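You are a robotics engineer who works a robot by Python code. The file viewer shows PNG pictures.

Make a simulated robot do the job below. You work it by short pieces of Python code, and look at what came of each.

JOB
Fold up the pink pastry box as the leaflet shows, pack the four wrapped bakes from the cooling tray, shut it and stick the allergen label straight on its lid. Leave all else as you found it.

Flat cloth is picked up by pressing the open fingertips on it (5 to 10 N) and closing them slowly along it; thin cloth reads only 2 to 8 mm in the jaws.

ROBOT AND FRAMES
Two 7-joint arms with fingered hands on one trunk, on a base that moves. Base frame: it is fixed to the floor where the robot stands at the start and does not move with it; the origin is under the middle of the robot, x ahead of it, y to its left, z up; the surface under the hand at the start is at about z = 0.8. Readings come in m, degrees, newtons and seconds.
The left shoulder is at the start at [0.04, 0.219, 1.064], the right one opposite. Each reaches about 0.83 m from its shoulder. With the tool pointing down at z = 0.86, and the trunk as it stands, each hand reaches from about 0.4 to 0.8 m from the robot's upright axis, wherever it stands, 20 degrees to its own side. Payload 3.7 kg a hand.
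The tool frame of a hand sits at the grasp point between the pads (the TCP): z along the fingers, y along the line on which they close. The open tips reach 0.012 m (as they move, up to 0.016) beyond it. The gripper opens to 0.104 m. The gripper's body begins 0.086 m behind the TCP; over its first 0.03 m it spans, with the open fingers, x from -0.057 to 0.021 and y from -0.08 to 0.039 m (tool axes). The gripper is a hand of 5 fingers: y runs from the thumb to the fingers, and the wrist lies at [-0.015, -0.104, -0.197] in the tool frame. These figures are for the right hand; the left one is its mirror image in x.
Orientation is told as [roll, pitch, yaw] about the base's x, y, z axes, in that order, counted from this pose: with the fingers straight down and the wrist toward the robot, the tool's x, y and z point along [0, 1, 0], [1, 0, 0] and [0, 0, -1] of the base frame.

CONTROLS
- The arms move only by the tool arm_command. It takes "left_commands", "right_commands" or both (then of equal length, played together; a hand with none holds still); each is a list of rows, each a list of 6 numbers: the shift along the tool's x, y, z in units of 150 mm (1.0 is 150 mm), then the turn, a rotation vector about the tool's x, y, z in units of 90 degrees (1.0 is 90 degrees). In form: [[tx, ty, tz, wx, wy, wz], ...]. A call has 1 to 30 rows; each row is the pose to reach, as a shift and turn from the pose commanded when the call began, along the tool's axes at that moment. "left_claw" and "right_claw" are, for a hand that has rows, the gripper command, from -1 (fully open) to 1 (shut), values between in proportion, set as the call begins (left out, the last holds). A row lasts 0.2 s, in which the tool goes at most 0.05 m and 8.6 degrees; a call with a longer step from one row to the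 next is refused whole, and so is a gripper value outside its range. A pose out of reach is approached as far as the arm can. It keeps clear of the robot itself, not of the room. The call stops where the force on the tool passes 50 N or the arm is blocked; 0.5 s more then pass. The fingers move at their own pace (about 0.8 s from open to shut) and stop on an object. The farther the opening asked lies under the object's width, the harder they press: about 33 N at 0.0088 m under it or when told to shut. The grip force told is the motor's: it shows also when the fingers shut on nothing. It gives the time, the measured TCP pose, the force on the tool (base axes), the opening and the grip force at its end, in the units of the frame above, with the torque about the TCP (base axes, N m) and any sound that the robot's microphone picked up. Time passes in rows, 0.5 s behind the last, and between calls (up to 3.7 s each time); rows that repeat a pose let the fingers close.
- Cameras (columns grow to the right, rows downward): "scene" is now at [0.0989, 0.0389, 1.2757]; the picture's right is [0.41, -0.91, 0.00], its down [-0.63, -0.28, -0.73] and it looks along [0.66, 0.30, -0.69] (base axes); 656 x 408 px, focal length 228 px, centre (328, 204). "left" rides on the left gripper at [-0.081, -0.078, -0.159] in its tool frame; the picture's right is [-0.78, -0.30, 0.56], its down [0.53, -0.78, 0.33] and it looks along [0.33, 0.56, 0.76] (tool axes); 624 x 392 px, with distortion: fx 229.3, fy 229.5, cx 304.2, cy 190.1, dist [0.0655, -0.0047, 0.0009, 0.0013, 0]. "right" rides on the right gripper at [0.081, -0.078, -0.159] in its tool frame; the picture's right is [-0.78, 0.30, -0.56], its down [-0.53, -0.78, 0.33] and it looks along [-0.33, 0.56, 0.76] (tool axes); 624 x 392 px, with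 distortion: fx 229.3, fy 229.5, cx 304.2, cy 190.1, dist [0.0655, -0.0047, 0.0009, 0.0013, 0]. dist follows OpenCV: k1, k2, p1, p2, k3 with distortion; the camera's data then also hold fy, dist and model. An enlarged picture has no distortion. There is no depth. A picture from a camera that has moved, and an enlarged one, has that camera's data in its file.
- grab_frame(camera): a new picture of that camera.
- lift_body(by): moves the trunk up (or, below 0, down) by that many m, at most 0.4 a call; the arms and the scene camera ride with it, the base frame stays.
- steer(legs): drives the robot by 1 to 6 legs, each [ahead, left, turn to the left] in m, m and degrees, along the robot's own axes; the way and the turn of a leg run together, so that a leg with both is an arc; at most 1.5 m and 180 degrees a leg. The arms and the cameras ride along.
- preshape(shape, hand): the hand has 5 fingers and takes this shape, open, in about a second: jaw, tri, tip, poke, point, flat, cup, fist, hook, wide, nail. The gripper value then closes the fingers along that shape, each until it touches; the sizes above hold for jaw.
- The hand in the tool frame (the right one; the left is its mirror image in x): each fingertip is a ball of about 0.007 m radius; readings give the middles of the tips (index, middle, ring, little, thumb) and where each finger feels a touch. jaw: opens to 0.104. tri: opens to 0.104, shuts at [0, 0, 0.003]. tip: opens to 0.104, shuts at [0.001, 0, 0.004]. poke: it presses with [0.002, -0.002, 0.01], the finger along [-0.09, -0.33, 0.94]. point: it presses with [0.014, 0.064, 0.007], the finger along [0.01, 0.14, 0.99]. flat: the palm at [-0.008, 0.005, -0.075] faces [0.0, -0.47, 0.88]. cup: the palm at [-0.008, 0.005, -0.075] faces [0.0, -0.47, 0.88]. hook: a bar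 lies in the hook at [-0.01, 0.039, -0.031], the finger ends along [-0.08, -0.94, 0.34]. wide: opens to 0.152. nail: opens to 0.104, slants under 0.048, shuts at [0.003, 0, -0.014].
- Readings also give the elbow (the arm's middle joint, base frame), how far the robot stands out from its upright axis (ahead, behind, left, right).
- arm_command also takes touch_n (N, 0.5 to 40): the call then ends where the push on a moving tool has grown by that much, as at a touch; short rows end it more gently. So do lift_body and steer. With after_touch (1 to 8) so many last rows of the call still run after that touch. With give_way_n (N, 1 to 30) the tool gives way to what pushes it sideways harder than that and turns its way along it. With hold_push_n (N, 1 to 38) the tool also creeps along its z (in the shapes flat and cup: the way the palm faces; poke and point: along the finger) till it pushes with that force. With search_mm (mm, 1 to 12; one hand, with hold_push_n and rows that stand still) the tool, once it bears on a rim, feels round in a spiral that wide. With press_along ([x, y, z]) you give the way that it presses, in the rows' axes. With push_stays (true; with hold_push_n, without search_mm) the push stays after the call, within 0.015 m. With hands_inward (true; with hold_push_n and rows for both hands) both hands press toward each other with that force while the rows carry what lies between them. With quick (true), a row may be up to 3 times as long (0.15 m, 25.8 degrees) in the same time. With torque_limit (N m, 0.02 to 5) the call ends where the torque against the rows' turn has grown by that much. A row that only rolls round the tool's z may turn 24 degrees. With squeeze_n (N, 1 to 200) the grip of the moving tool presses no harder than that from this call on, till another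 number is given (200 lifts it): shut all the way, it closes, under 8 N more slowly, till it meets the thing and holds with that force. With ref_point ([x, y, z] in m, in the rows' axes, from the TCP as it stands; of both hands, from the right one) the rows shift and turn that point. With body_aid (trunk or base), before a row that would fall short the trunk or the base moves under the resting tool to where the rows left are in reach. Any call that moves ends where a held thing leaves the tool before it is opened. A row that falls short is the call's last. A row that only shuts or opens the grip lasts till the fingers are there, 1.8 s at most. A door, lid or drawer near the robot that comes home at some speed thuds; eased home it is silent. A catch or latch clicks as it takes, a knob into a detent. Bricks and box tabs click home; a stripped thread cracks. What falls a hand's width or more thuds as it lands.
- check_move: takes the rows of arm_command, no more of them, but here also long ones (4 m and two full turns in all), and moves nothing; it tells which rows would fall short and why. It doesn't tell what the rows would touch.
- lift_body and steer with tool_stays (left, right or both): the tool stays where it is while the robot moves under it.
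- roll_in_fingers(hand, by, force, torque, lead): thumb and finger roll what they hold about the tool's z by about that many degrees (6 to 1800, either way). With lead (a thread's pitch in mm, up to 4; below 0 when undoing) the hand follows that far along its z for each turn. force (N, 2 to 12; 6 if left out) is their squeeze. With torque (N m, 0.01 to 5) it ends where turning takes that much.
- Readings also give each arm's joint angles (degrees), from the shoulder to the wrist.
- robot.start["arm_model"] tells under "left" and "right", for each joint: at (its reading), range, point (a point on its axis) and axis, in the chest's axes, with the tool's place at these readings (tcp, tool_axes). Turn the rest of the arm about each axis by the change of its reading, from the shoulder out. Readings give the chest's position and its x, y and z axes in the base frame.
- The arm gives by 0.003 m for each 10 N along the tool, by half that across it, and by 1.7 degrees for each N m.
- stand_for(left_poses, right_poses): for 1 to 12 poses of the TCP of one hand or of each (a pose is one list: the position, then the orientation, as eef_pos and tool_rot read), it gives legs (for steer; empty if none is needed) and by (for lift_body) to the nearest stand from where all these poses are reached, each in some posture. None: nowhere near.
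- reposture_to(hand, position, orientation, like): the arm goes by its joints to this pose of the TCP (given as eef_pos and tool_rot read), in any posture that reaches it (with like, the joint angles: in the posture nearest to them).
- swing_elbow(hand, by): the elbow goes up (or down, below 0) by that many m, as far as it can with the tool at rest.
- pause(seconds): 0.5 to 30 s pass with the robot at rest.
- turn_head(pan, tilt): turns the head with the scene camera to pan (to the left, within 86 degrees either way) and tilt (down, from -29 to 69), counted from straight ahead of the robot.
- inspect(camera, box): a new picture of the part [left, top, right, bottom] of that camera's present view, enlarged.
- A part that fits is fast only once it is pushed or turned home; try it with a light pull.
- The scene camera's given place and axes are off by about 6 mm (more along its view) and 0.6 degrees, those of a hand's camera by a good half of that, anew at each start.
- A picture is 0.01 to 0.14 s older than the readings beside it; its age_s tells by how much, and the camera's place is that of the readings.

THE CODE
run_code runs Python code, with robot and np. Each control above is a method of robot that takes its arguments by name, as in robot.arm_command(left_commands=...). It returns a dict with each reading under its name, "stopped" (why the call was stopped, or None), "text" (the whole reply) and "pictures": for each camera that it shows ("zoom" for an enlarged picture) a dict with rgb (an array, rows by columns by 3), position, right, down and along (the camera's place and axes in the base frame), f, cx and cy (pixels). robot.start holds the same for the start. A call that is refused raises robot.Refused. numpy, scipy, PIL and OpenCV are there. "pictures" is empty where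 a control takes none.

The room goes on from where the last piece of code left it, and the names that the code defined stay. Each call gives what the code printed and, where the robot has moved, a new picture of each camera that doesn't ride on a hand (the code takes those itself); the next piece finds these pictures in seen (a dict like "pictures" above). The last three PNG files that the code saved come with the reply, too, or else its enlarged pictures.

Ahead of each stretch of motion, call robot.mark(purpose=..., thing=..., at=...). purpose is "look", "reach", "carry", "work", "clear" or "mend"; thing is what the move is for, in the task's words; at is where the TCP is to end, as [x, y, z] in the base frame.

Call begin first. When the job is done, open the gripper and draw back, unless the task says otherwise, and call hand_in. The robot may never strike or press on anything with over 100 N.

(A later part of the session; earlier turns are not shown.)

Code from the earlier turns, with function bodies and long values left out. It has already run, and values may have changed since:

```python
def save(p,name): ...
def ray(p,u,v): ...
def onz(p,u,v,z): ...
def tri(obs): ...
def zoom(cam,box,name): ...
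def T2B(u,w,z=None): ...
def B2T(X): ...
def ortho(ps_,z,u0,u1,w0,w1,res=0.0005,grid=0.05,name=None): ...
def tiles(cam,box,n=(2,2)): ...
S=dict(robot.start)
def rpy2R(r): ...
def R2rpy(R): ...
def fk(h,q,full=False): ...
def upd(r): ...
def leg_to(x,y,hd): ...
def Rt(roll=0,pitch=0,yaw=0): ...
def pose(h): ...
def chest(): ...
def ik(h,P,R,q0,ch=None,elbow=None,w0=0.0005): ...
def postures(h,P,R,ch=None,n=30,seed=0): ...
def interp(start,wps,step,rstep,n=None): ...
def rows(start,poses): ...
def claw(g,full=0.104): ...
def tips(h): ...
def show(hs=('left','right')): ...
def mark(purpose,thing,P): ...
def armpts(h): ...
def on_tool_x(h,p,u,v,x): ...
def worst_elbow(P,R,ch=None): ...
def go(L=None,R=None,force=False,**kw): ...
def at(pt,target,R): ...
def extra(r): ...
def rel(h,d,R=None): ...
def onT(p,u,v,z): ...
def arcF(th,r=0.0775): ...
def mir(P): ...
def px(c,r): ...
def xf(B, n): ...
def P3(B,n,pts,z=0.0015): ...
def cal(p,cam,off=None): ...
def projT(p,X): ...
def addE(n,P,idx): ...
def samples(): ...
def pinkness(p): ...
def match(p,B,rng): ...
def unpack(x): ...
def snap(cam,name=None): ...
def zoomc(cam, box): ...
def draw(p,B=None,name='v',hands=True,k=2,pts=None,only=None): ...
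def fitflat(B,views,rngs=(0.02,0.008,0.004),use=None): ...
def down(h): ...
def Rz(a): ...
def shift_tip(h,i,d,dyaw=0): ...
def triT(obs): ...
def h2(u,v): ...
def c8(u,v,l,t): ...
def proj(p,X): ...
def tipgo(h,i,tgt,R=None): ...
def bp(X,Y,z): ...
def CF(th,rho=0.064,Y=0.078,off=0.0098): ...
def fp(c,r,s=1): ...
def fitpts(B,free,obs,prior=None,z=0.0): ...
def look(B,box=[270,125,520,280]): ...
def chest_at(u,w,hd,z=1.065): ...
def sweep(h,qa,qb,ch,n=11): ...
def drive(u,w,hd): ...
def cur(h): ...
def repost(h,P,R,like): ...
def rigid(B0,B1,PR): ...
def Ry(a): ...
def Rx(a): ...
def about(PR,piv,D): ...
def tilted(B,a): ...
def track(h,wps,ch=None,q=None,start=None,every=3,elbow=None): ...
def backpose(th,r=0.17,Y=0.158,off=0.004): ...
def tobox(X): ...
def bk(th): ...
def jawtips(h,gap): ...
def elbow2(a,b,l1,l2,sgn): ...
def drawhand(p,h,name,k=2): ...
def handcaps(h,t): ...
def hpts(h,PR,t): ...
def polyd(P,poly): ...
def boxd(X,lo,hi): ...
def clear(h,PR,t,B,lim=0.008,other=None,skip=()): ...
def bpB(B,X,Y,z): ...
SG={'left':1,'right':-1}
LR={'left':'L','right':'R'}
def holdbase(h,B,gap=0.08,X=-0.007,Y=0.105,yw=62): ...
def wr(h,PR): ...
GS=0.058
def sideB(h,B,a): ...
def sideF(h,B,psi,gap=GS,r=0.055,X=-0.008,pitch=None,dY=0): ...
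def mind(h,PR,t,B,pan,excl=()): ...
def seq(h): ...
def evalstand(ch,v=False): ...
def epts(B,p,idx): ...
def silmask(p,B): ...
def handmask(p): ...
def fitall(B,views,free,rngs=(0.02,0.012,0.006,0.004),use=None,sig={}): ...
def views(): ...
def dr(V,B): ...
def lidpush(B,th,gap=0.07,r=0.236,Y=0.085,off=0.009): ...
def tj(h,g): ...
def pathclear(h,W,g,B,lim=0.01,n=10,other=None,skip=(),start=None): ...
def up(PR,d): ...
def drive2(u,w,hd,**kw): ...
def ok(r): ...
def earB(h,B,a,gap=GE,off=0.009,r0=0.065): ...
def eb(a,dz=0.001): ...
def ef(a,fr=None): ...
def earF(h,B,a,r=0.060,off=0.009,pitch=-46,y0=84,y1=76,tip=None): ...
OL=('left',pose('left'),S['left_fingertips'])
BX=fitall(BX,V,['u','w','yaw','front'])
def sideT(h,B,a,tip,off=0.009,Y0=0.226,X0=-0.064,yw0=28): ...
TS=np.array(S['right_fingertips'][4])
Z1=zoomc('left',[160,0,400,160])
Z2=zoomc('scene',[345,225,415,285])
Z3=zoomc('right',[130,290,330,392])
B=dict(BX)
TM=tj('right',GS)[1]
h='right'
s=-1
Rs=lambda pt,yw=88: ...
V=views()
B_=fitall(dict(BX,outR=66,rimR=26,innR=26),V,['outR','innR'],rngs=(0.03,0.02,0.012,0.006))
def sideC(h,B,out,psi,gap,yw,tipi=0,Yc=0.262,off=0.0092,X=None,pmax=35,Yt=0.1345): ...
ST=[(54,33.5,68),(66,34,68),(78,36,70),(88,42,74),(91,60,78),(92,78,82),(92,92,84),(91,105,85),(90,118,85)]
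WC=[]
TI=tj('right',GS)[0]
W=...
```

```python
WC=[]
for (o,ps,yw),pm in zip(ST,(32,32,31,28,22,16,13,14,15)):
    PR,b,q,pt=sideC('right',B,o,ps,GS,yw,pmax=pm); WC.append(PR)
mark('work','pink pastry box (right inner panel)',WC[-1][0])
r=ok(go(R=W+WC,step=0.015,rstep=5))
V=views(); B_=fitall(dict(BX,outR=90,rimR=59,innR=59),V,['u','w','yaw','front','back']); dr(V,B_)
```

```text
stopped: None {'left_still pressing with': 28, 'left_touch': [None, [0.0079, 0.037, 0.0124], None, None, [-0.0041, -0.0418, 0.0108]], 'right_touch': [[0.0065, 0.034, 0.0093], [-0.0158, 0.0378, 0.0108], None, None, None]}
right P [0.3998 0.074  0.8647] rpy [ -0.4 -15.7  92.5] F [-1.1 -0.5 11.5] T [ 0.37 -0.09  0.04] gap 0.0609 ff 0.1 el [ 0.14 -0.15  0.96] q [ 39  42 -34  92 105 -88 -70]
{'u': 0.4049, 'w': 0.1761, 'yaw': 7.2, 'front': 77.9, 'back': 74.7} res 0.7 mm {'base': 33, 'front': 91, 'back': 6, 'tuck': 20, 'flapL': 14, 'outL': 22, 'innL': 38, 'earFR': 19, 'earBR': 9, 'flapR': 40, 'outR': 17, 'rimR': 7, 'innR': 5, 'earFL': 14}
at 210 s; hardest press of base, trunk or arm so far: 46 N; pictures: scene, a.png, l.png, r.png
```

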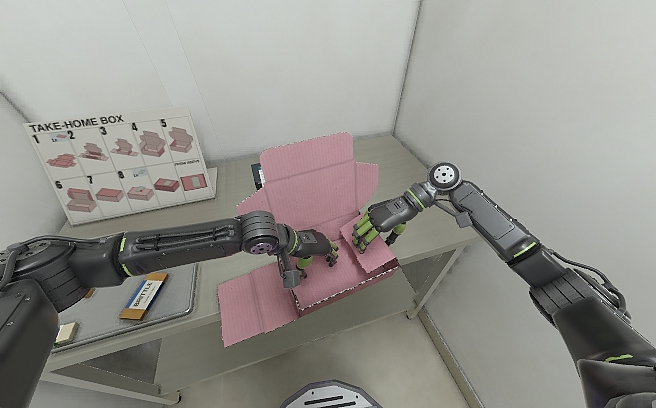

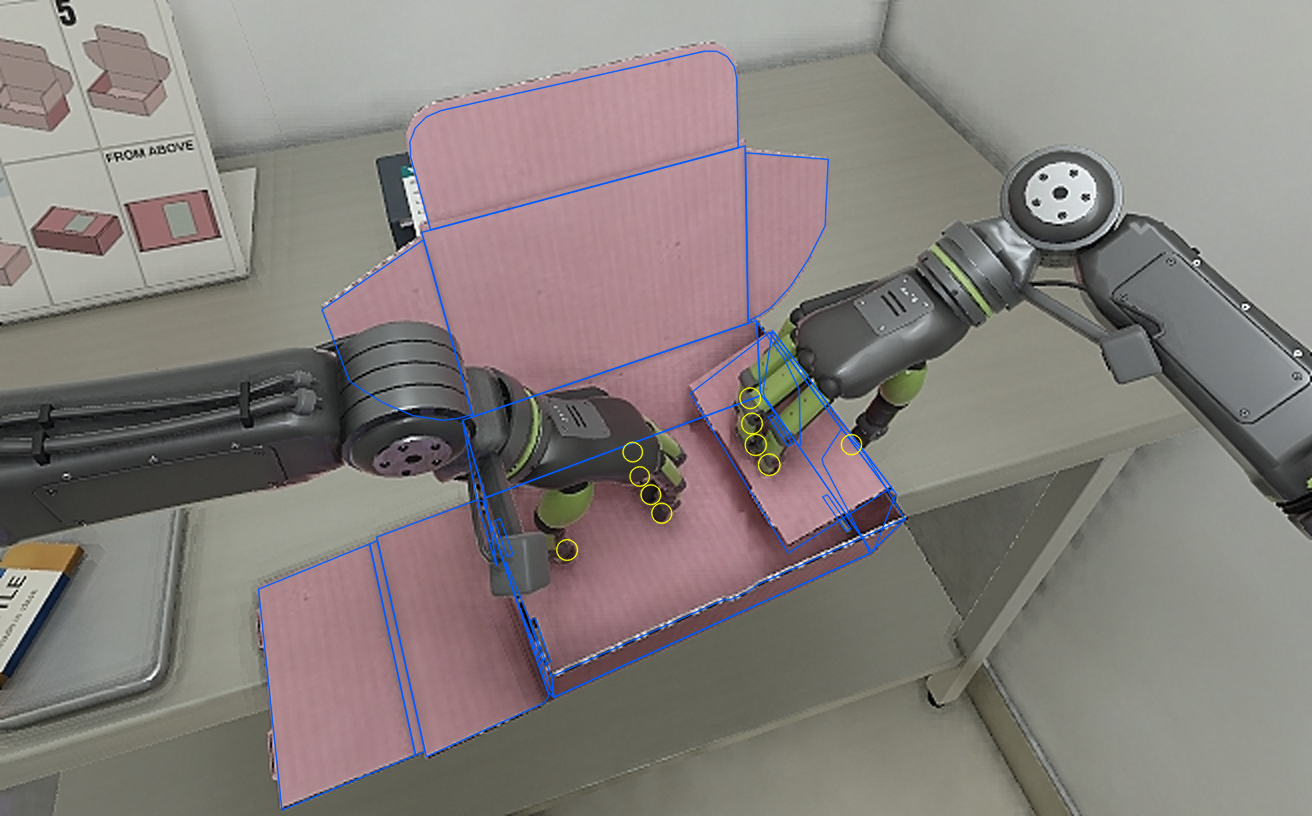

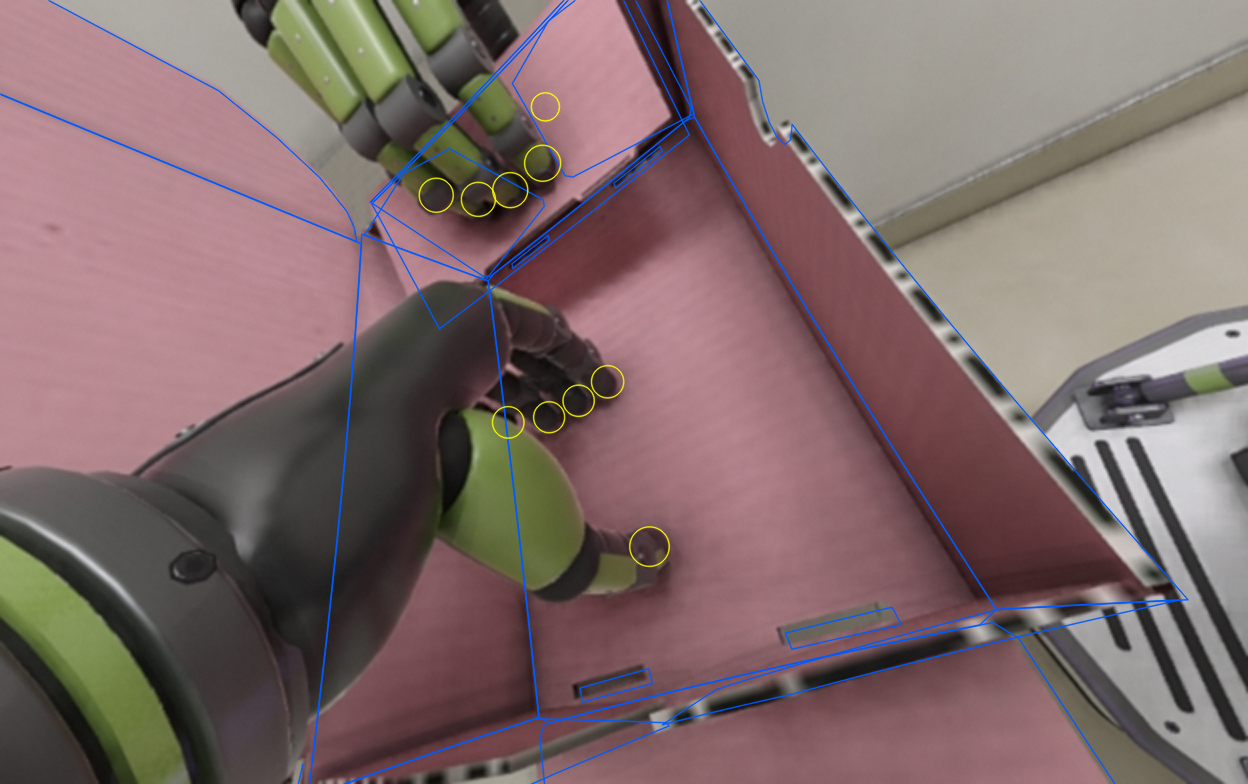

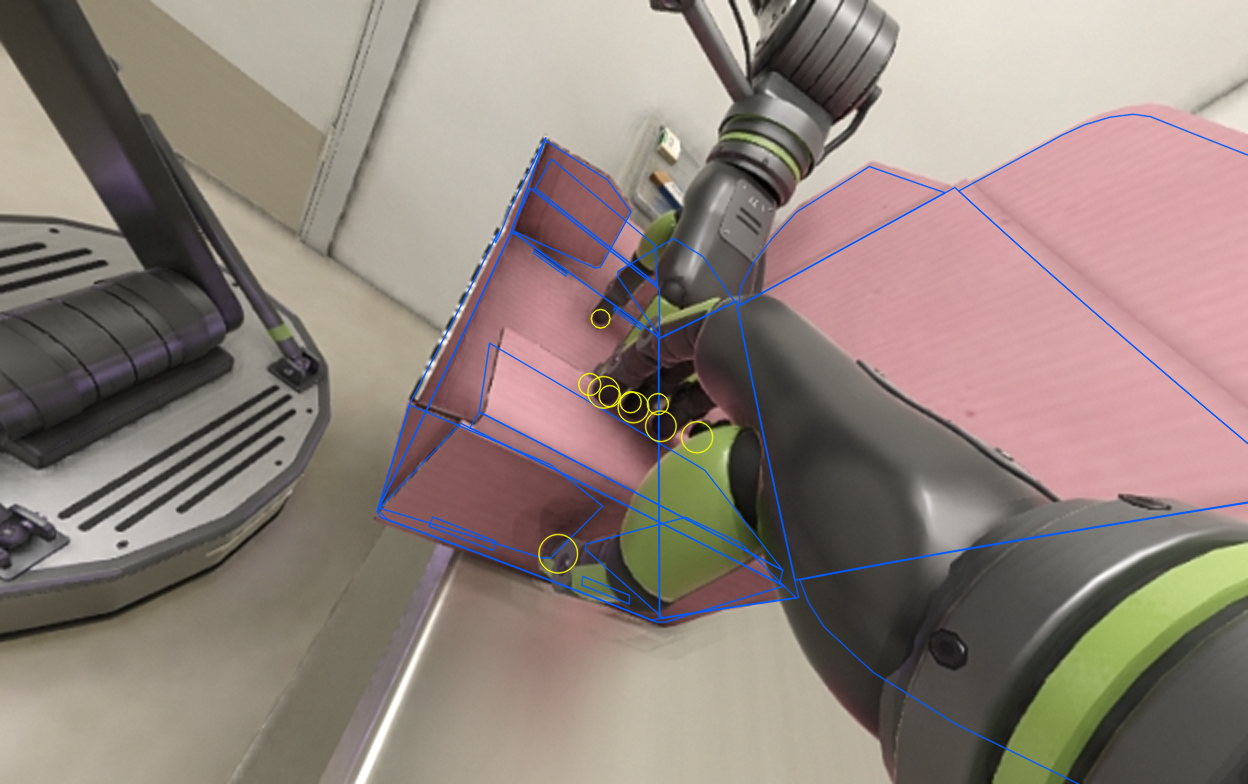

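```python
Z1=zoomc('left',[160,0,400,160]); Z2=zoomc('scene',[345,225,415,285]); Z3=zoomc('right',[170,150,310,270])
draw(Z1,None,'l',hands=False); draw(Z2,None,'a',hands=False); draw(Z3,None,'r',hands=False)
B_=fitpts(B_,['outR','innR'],[(V[1],'innR',(-0.0738,-0.2868),(671,118)),(V[2],'innR',(-0.0738,-0.2868),(504,329)),(V[0],'innR',(-0.0738,-0.2868),(787,543)),(V[0],'innR',(0.0738,-0.2868),(691,384)),(V[0],'outR',(-0.0802,-0.2033),(892,491)),(V[2],'outR',(-0.0802,-0.2033),(459,427))])
R_,t_=xf(B_,'base'); print(np.round((tips('right')-t_)@R_,4)); r=upd(robot.grab_frame(camera='right')) if False else None
```

```text
{'outR': 88.4, 'innR': 52.1} [3.9 1.9 1.6 1.8 3.2 0.8]
[[-0.0209 -0.0633  0.0692]
 [-0.0031 -0.0625  0.0702]
 [ 0.012  -0.0676  0.0736]
 [ 0.0256 -0.0727  0.0842]
 [-0.0202 -0.1352  0.05  ]]
at 210 s; hardest press of base, trunk or arm so far: 46 N; pictures: l.png, a.png, r.png
```

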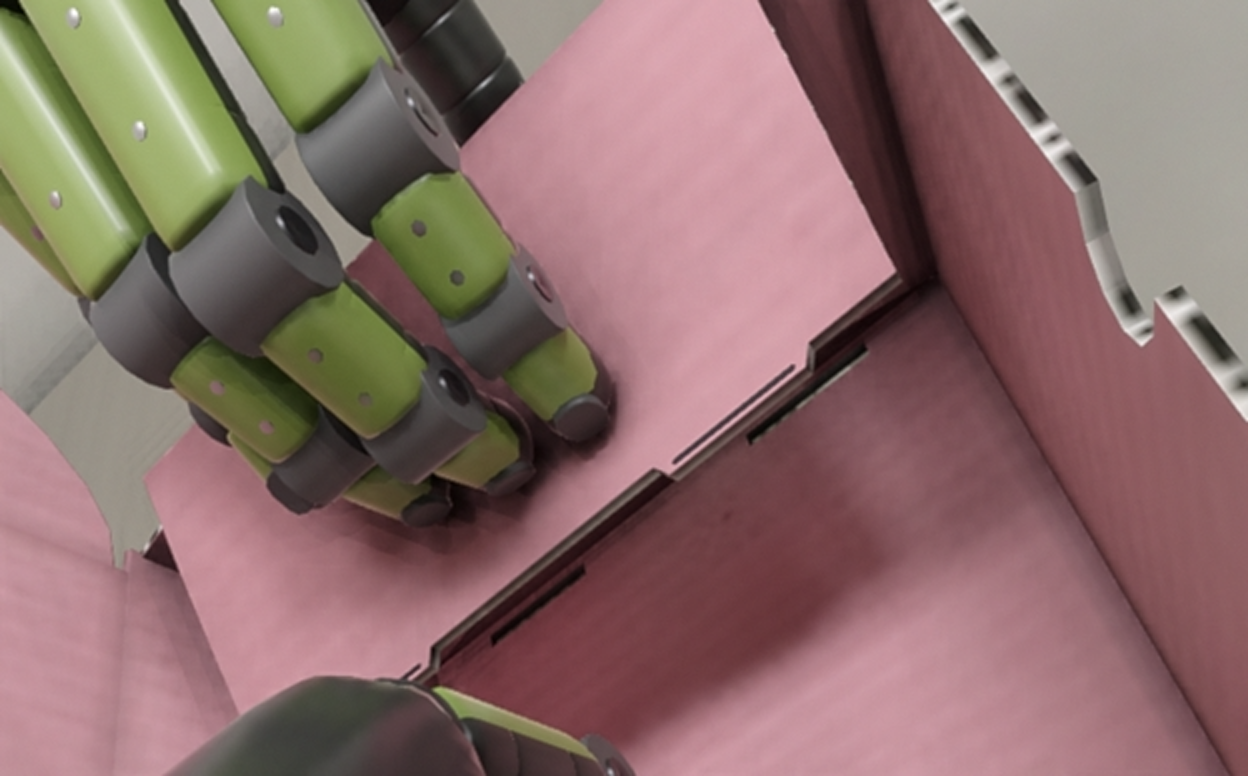

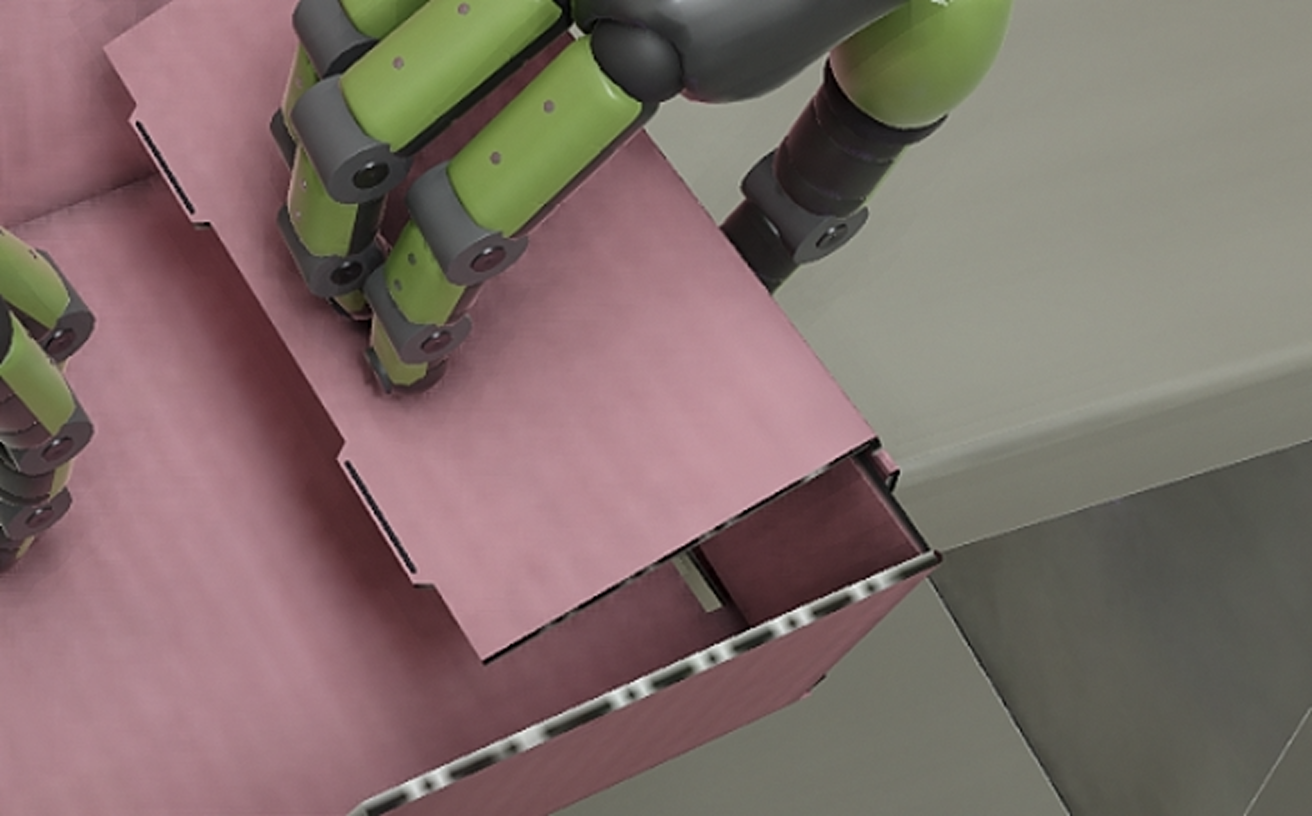

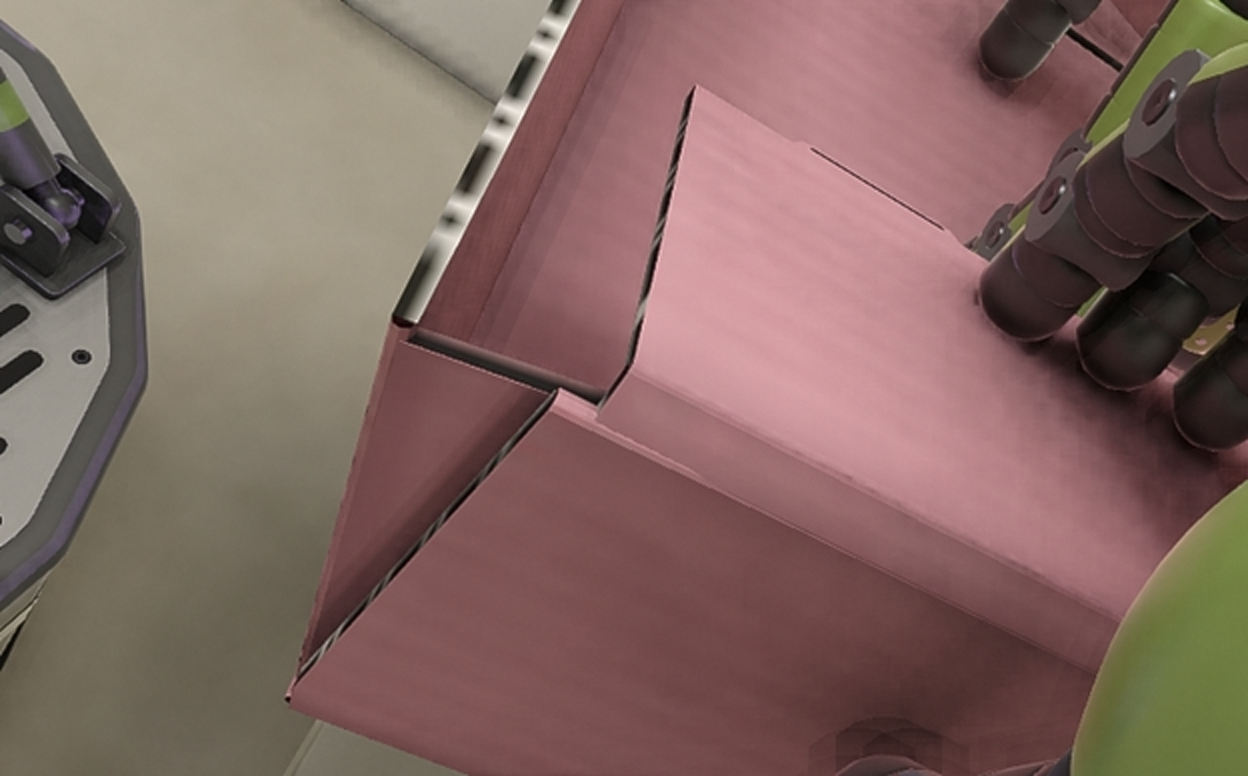

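```python
def inc(h,dY,dz,dp=0,dyaw=0):
    s=SG[h]; P,R=cur(h); ey_=Rz(BX['yaw'])@np.array([0,s,0.]); 
    return [(P+dY*ey_+[0,0,dz],Rz(dyaw)@R@Rx(dp))]
def tb(h):
    R_,t_=xf(BX,'base'); print(np.round((tips(h)-t_)@R_,4).tolist())
print(np.round(R2rpy(inc('right',0,0,-3)[0][1]),1))
sg=-1 if R2rpy(inc('right',0,0,-3)[0][1])[1]>-15 else 1
mark('work','pink pastry box (right inner panel)',bpB(BX,-0.02,-0.12,0.835))
r=go(R=inc('right',0.0025,-0.014,3*sg,1.5),rg=0.049,step=0.008); tb('right')
if not r['stopped']: r=go(R=inc('right',0.0067,-0.0105,6*sg,1.5),rg=0.034,step=0.007); tb('right')
V=views(); dr(V,dict(BX,outR=90,rimR=76,innR=76))
```

```text
[ -0.2 -18.1  92.4]
stopped: None {'left_still pressing with': 28, 'left_touch': [None, [0.008, 0.0374, 0.0122], None, None, [-0.0038, -0.0421, 0.0116]], 'right_touch': [[0.0071, 0.0358, 0.0075], [-0.0139, 0.0401, 0.0111], [-0.0316, 0.0344, 0.0071], None, [0.0014, -0.0248, 0.0045]]}
right P [0.4012 0.0736 0.8621] rpy [ -1.3 -14.2  94. ] F [-0.9 -1.9 27.1] T [ 0.99 -0.16  0.02] gap 0.0567 ff 5.4 el [ 0.15 -0.15  0.96] q [ 40  42 -34  92 103 -88 -71]
[[-0.0202, -0.0646, 0.0663], [-0.0028, -0.0631, 0.068], [0.0118, -0.0692, 0.0699], [0.0279, -0.0743, 0.0834], [-0.0183, -0.1305, 0.0506]]
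stopped: stopped in row 2 (right hand): the held thing left the tool; the commanded pose is now the measured one {'left_still pressing with': 28, 'left_touch': [[-0.0106, 0.038, 0.0106], [0.0081, 0.0359, 0.0116], None, None, [-0.004, -0.0428, 0.0108]], 'right_touch': [[0.0063, 0.0353, 0.0082], [-0.0076, 0.0389, 0.0122], None, None, [0.0003, -0.0232, 0.004]]}
right P [0.4041 0.0699 0.8635] rpy [ -2.2 -11.6  96.3] F [-2.1  0.6  7. ] T [ 0.26 -0.01  0.09] gap 0.0548 ff 4.9 el [ 0.15 -0.15  0.97] q [ 42  42 -36  92 102 -90 -71]
[[-0.0204, -0.0691, 0.0652], [-0.0016, -0.0685, 0.0664], [0.0125, -0.0715, 0.0711], [0.029, -0.0757, 0.0841], [-0.0153, -0.1356, 0.0536]]
at 212 s; hardest press of base, trunk or arm so far: 46 N; pictures: scene, a.png, l.png, r.png
```

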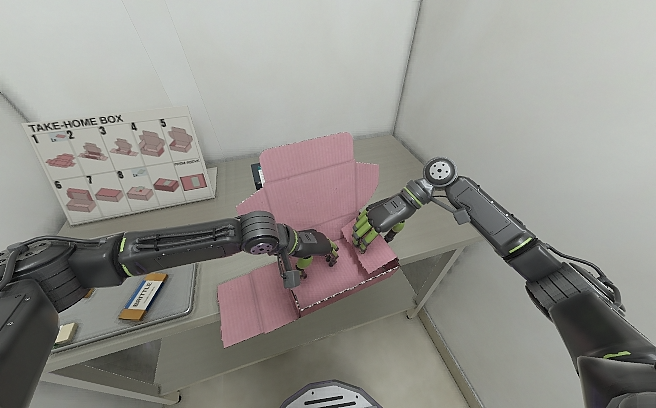

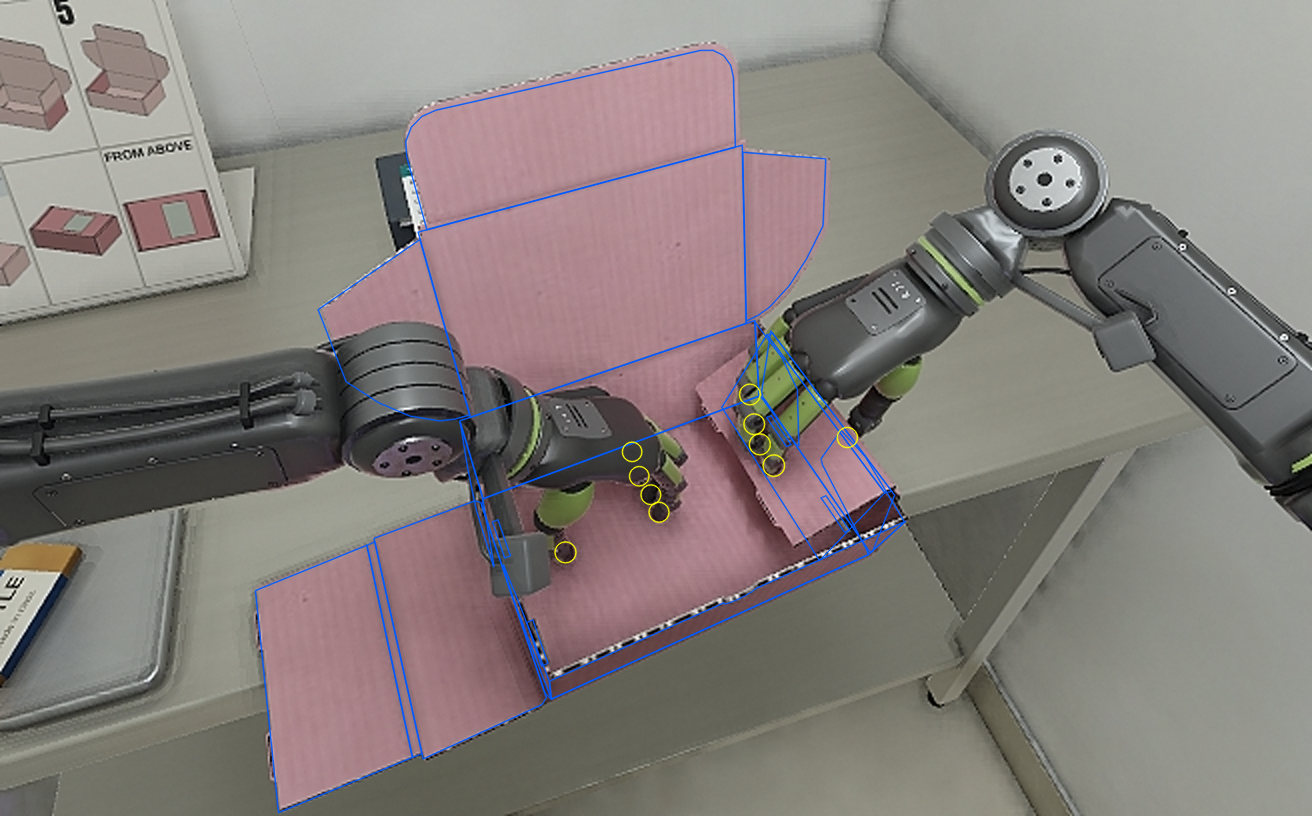

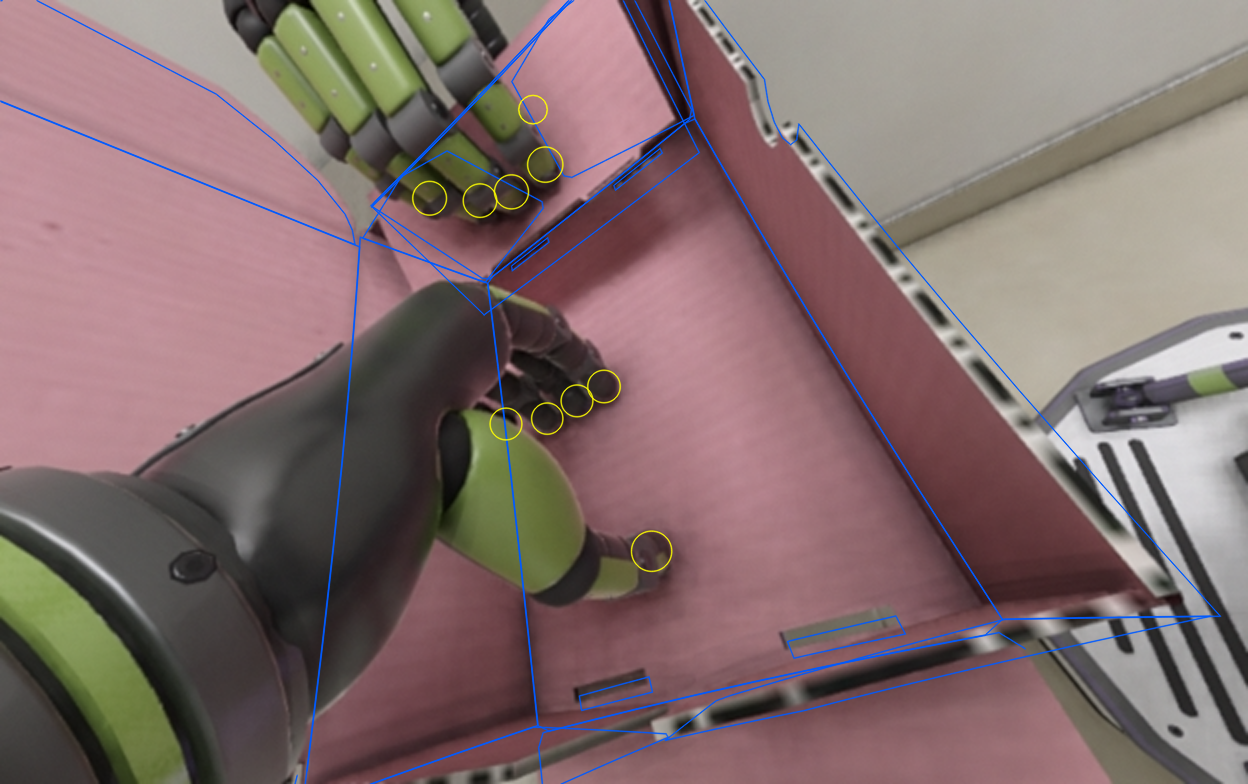

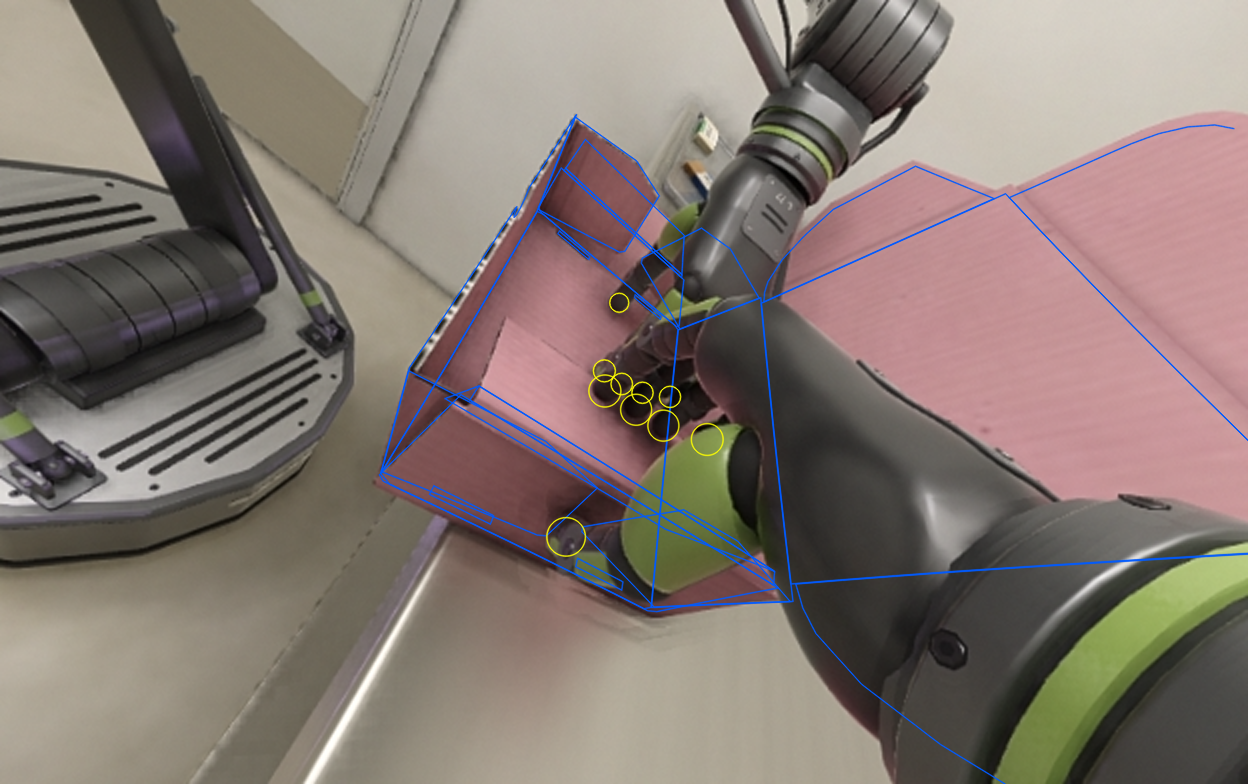

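```python
V=views(); BX=fitall(dict(BX,outR=88,rimR=20,innR=94),V,['u','w','yaw','front','back','lid']); B=dict(BX); OR=('right',pose('right'),S['right_fingertips'])
th0=B['back']+B['lid']*0.68; print(th0)
P,R=cur('left'); GL=0.07
Lw=lidpush(B,th0-4.5,Y=0.215); L0=lidpush(B,th0-3,Y=0.09)
W=[(P+[0,0,0.03],R),(P+[-0.005,0.01,0.10],R),(np.array([0.43,0.40,0.98]),Rt(-8,-25,-76)),Lw,L0]
pathclear('left',W,GL,B,0.012,n=22,other=OR,skip=('base','table')); print([wr('left',w) for w in W])
WP=[lidpush(B,t,Y=0.09) for t in (82,88,93)]
r=go(L=W+WP,check=True)
```

```text
{'u': 0.405, 'w': 0.1765, 'yaw': 7.3, 'front': 77.7, 'back': 76.6, 'lid': 2.3} res 0.7 mm {'base': 34, 'front': 91, 'tuck': 23, 'flapL': 25, 'outL': 21, 'innL': 38, 'earFR': 19, 'earBR': 10, 'flapR': 39, 'outR': 18, 'rimR': 6, 'innR': 8, 'earFL': 13, 'back': 5, 'lid': 1}
78.23253159397376
l 1 [0.409 0.222 0.853] index1/other:9 index2/other:11
l 2 [0.408 0.226 0.876] index1/other:6 index2/other:8 middle1/other:11
l 10 [0.426 0.374 0.969] little2/flapL:10
l 11 [0.429 0.396 0.978] little2/flapL:5
l 12 [0.447 0.408 0.983] ring2/flapL:1 little2/flapL:10
l 13 [0.469 0.417 0.987] middle2/flapL:3 ring2/flapL:8
[array([0.401, 0.327, 1.031]), array([0.396, 0.337, 1.101]), array([0.428, 0.581, 1.111]), array([0.578, 0.652, 1.055]), array([0.588, 0.527, 1.059])]
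16 every row is in reach
left fingertips at the last pose, as now bent (base frame): [[0.365, 0.406, 1.025], [0.382, 0.41, 1.024], [0.397, 0.416, 1.024], [0.411, 0.427, 1.033], [0.348, 0.462, 0.978]]
at 212 s; hardest press of base, trunk or arm so far: 46 N; pictures: scene, 539_zoom.png
```

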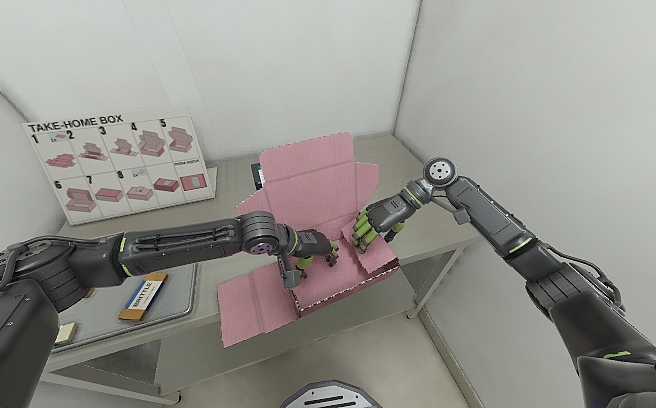

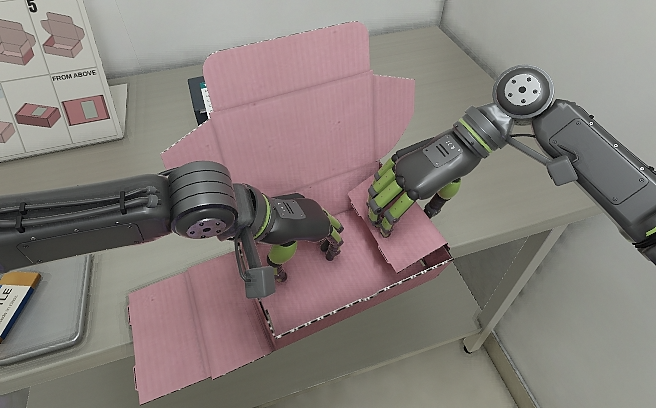

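```python
Lw=lidpush(B,th0-4.5,Y=0.222)
W=[(P+[0,0.001,0.03],R),(P+[-0.005,0.016,0.10],R),(np.array([0.42,0.425,0.985]),Rt(-8,-25,-76)),Lw,L0]
pathclear('left',W,GL,B,0.012,n=22,skip=('base','table'))
mark('mend','pink pastry box (back wall)',WP[-1][0])
r=ok(go(L=W,lg=GL,step=0.04))
r=ok(go(L=WP,step=0.018)); show(['right'])
V=views(); B_=fitall(dict(BX,back=90,lid=2),V,['u','w','yaw','front','back','lid']); dr(V,B_)
```

```text
stopped: None {'right_touch': [[0.0068, 0.0327, 0.0079], [-0.0077, 0.0375, 0.0124], None, None, [0.0011, -0.022, 0.0043]]}
left P [0.5387 0.3148 0.9941] rpy [-31.6 -38.6 -71.6] F [ 0.2 -0.1 -0.8] T [-0.01  0.01 -0.03] gap 0.072 ff 0.0 el [0.33 0.67 1.02] q [ 58  40 -51  75 138 -66 -52]
stopped: None {'left_touch': [[-0.011, 0.0403, 0.0066], None, None, None, None], 'right_touch': [[0.0072, 0.0327, 0.0079], [-0.0131, 0.0368, 0.0124], [-0.0274, 0.0311, 0.0065], None, [0.0003, -0.023, 0.0036]]}
left P [0.4721 0.3096 1.0124] rpy [-10.  -40.6 -85.1] F [ 1.4  1.4 -0.5] T [0.01 0.04 0.06] gap 0.0714 ff 0.1 el [0.3  0.72 1.03] q [ 53  51 -49 101 132 -51 -53]
right P [0.4054 0.0713 0.8633] rpy [ -1.9 -10.3  96.5] F [-3.1  1.1  7.3] T [0.18 0.01 0.2 ] gap 0.0526 ff 5.2 el [ 0.16 -0.15  0.97] q [ 42  42 -36  92 101 -90 -71]
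{'u': 0.4029, 'w': 0.1761, 'yaw': 9.2, 'front': 77.2, 'back': 81.1, 'lid': 15.1} res 0.9 mm {'base': 34, 'front': 98, 'back': 14, 'tuck': 63, 'earBL': 17, 'flapL': 38, 'outL': 19, 'innL': 37, 'earFR': 20, 'flapR': 46, 'outR': 23, 'rimR': 14, 'innR': 17, 'lid': 37, 'earFL': 20, 'earBR': 7}
at 217 s; hardest press of base, trunk or arm so far: 46 N; pictures: scene, a.png, l.png, r.png
```

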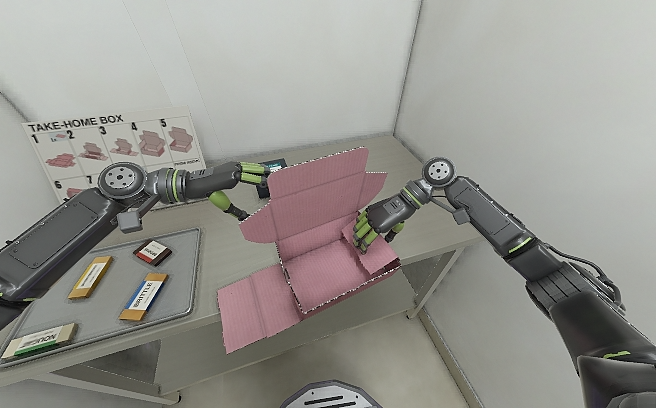

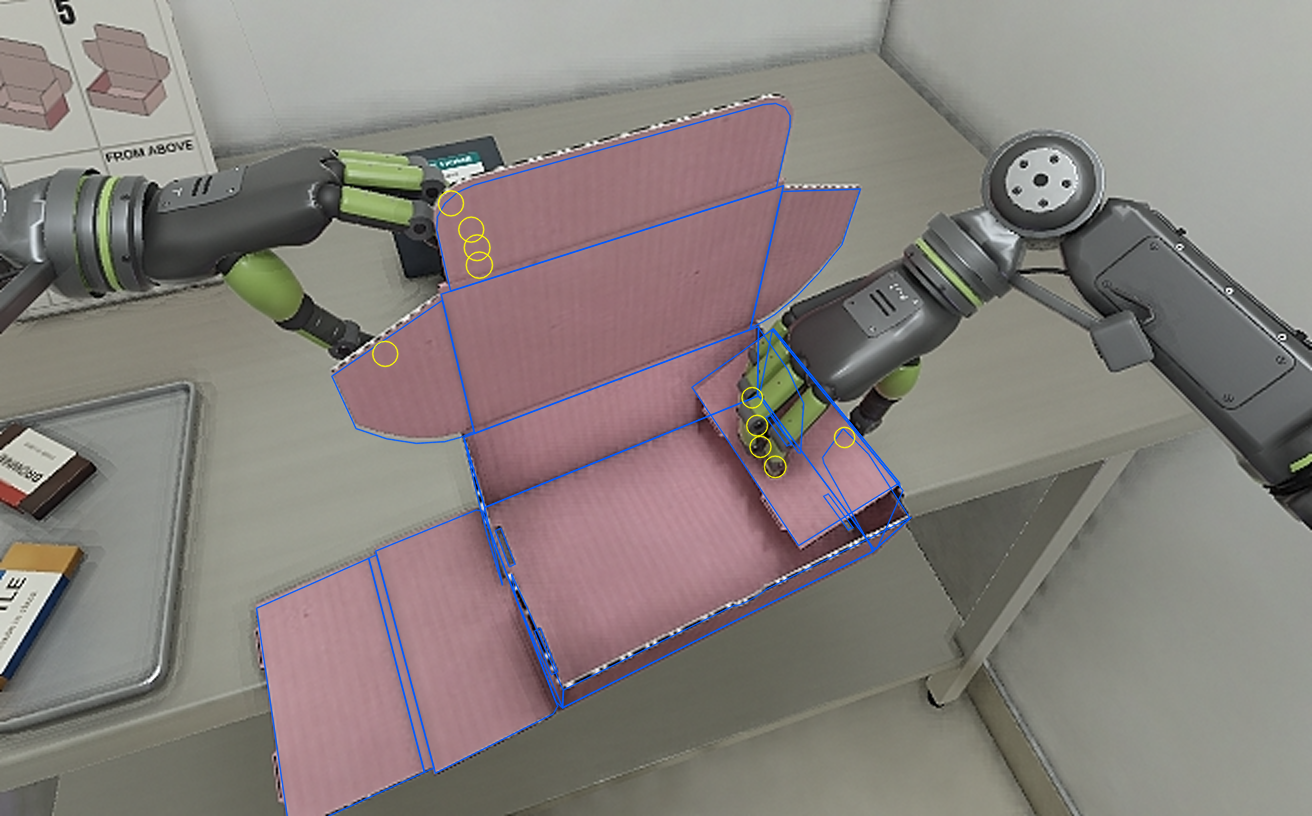

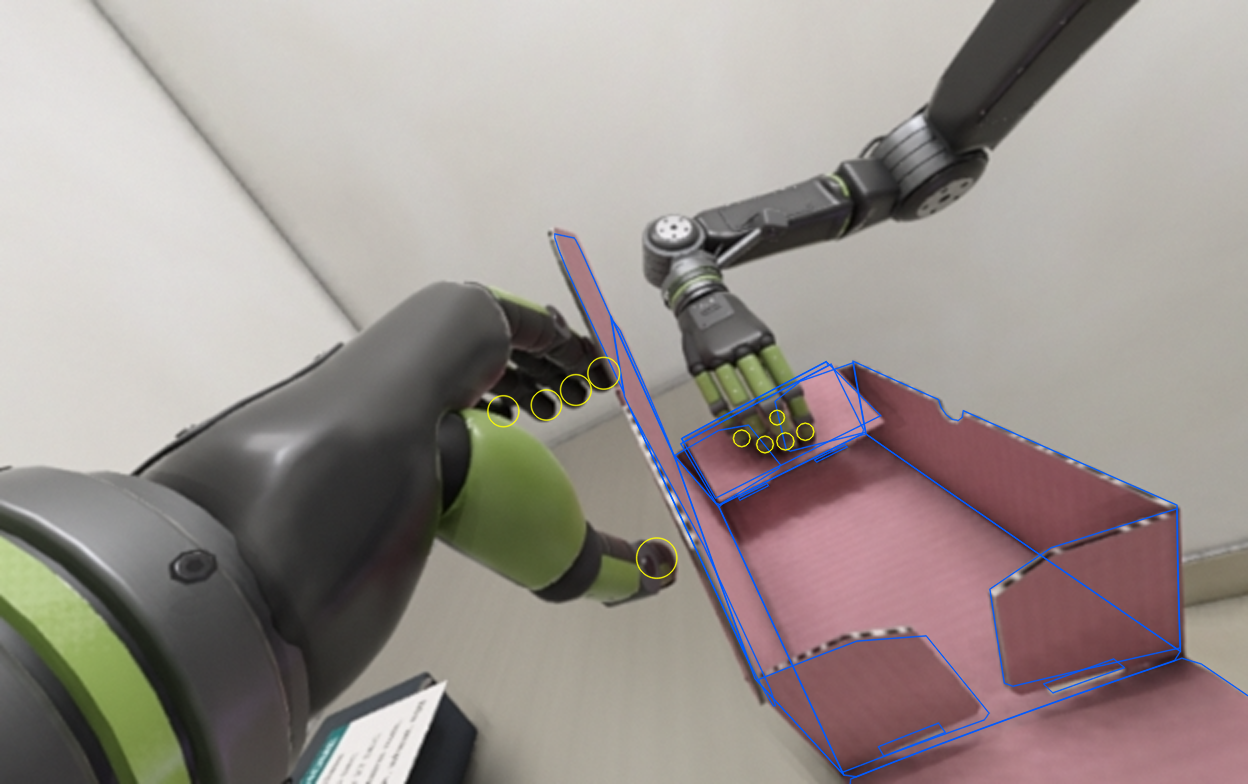

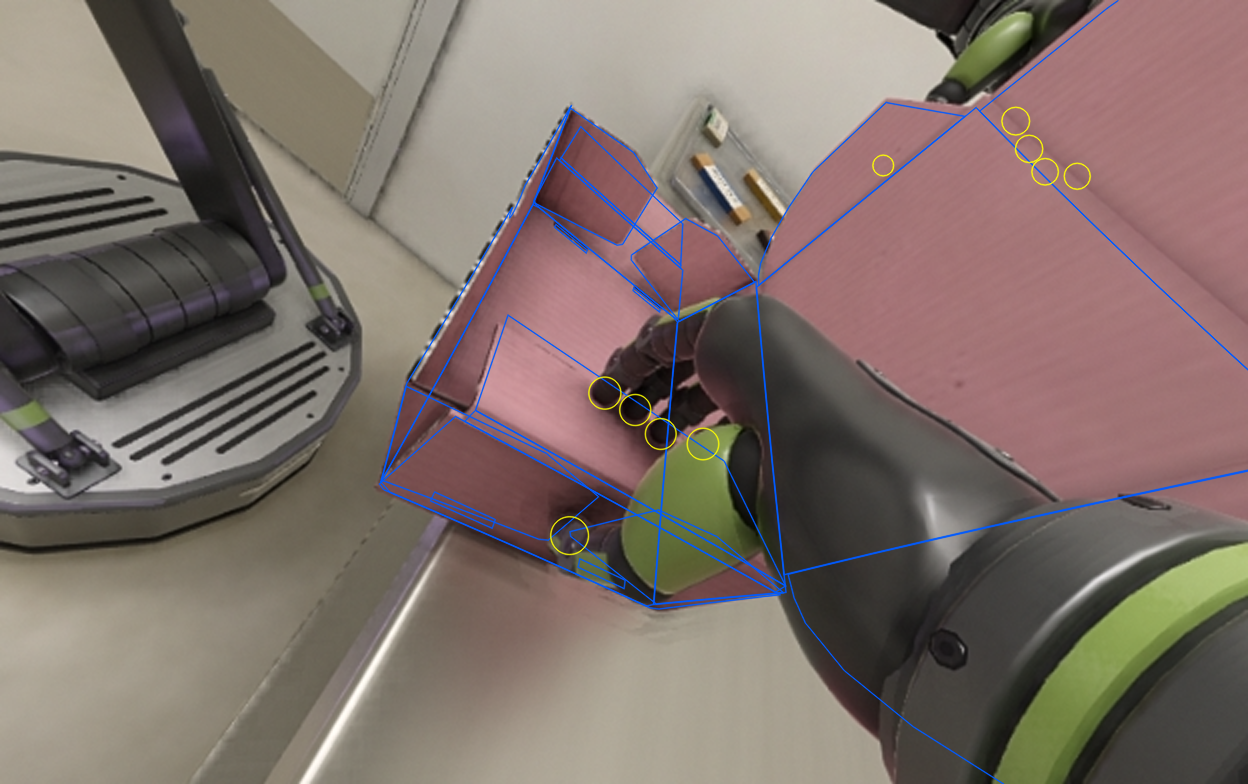

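```python
BX.update(u=B_['u'],w=B_['w'],yaw=B_['yaw']); B=dict(BX)
W=[sideC('right',B,91,ps,GS,yw,pmax=pm)[0] for ps,yw,pm in ((92,84,13),(72,82,18))]
mark('mend','pink pastry box (right inner panel)',W[-1][0])
r=go(R=W,rg=GS+0.002,step=0.014); show(['left'])
V=views(); B_=fitall(dict(BX,back=88,lid=6,outR=90,rimR=20,innR=52),V,['u','w','yaw','front','back','lid','outR','innR']); dr(V,B_)
```

```text
right P [0.3984 0.0636 0.9037] rpy [  0.  -18.2  91. ] F [ 0.1 -0.   0.3] T [-0.01 -0.01 -0.01] gap 0.0564 ff 0.2 el [ 0.14 -0.16  0.97] q [ 40  44 -30  94 109 -89 -66]
left P [0.4719 0.3103 1.0128] rpy [-10.2 -40.7 -85.1] F [-0.7  0.1  0.4] T [ 0.01 -0.01  0.04] gap 0.0711 ff 0.0 el [0.3  0.72 1.03] q [ 53  51 -49 101 132 -51 -53]
{'u': 0.3957, 'w': 0.183, 'yaw': 7.7, 'front': 77.7, 'back': 88.4, 'lid': 3.6, 'outR': 75.0, 'innR': 87.9} res 0.8 mm {'base': 30, 'front': 104, 'back': 11, 'tuck': 58, 'earBL': 18, 'flapL': 58, 'outL': 18, 'innL': 42, 'earFR': 19, 'flapR': 43, 'outR': 17, 'rimR': 23, 'innR': 27, 'lid': 27, 'earFL': 18}
at 219 s; hardest press of base, trunk or arm so far: 46 N; pictures: scene, a.png, l.png, r.png
```

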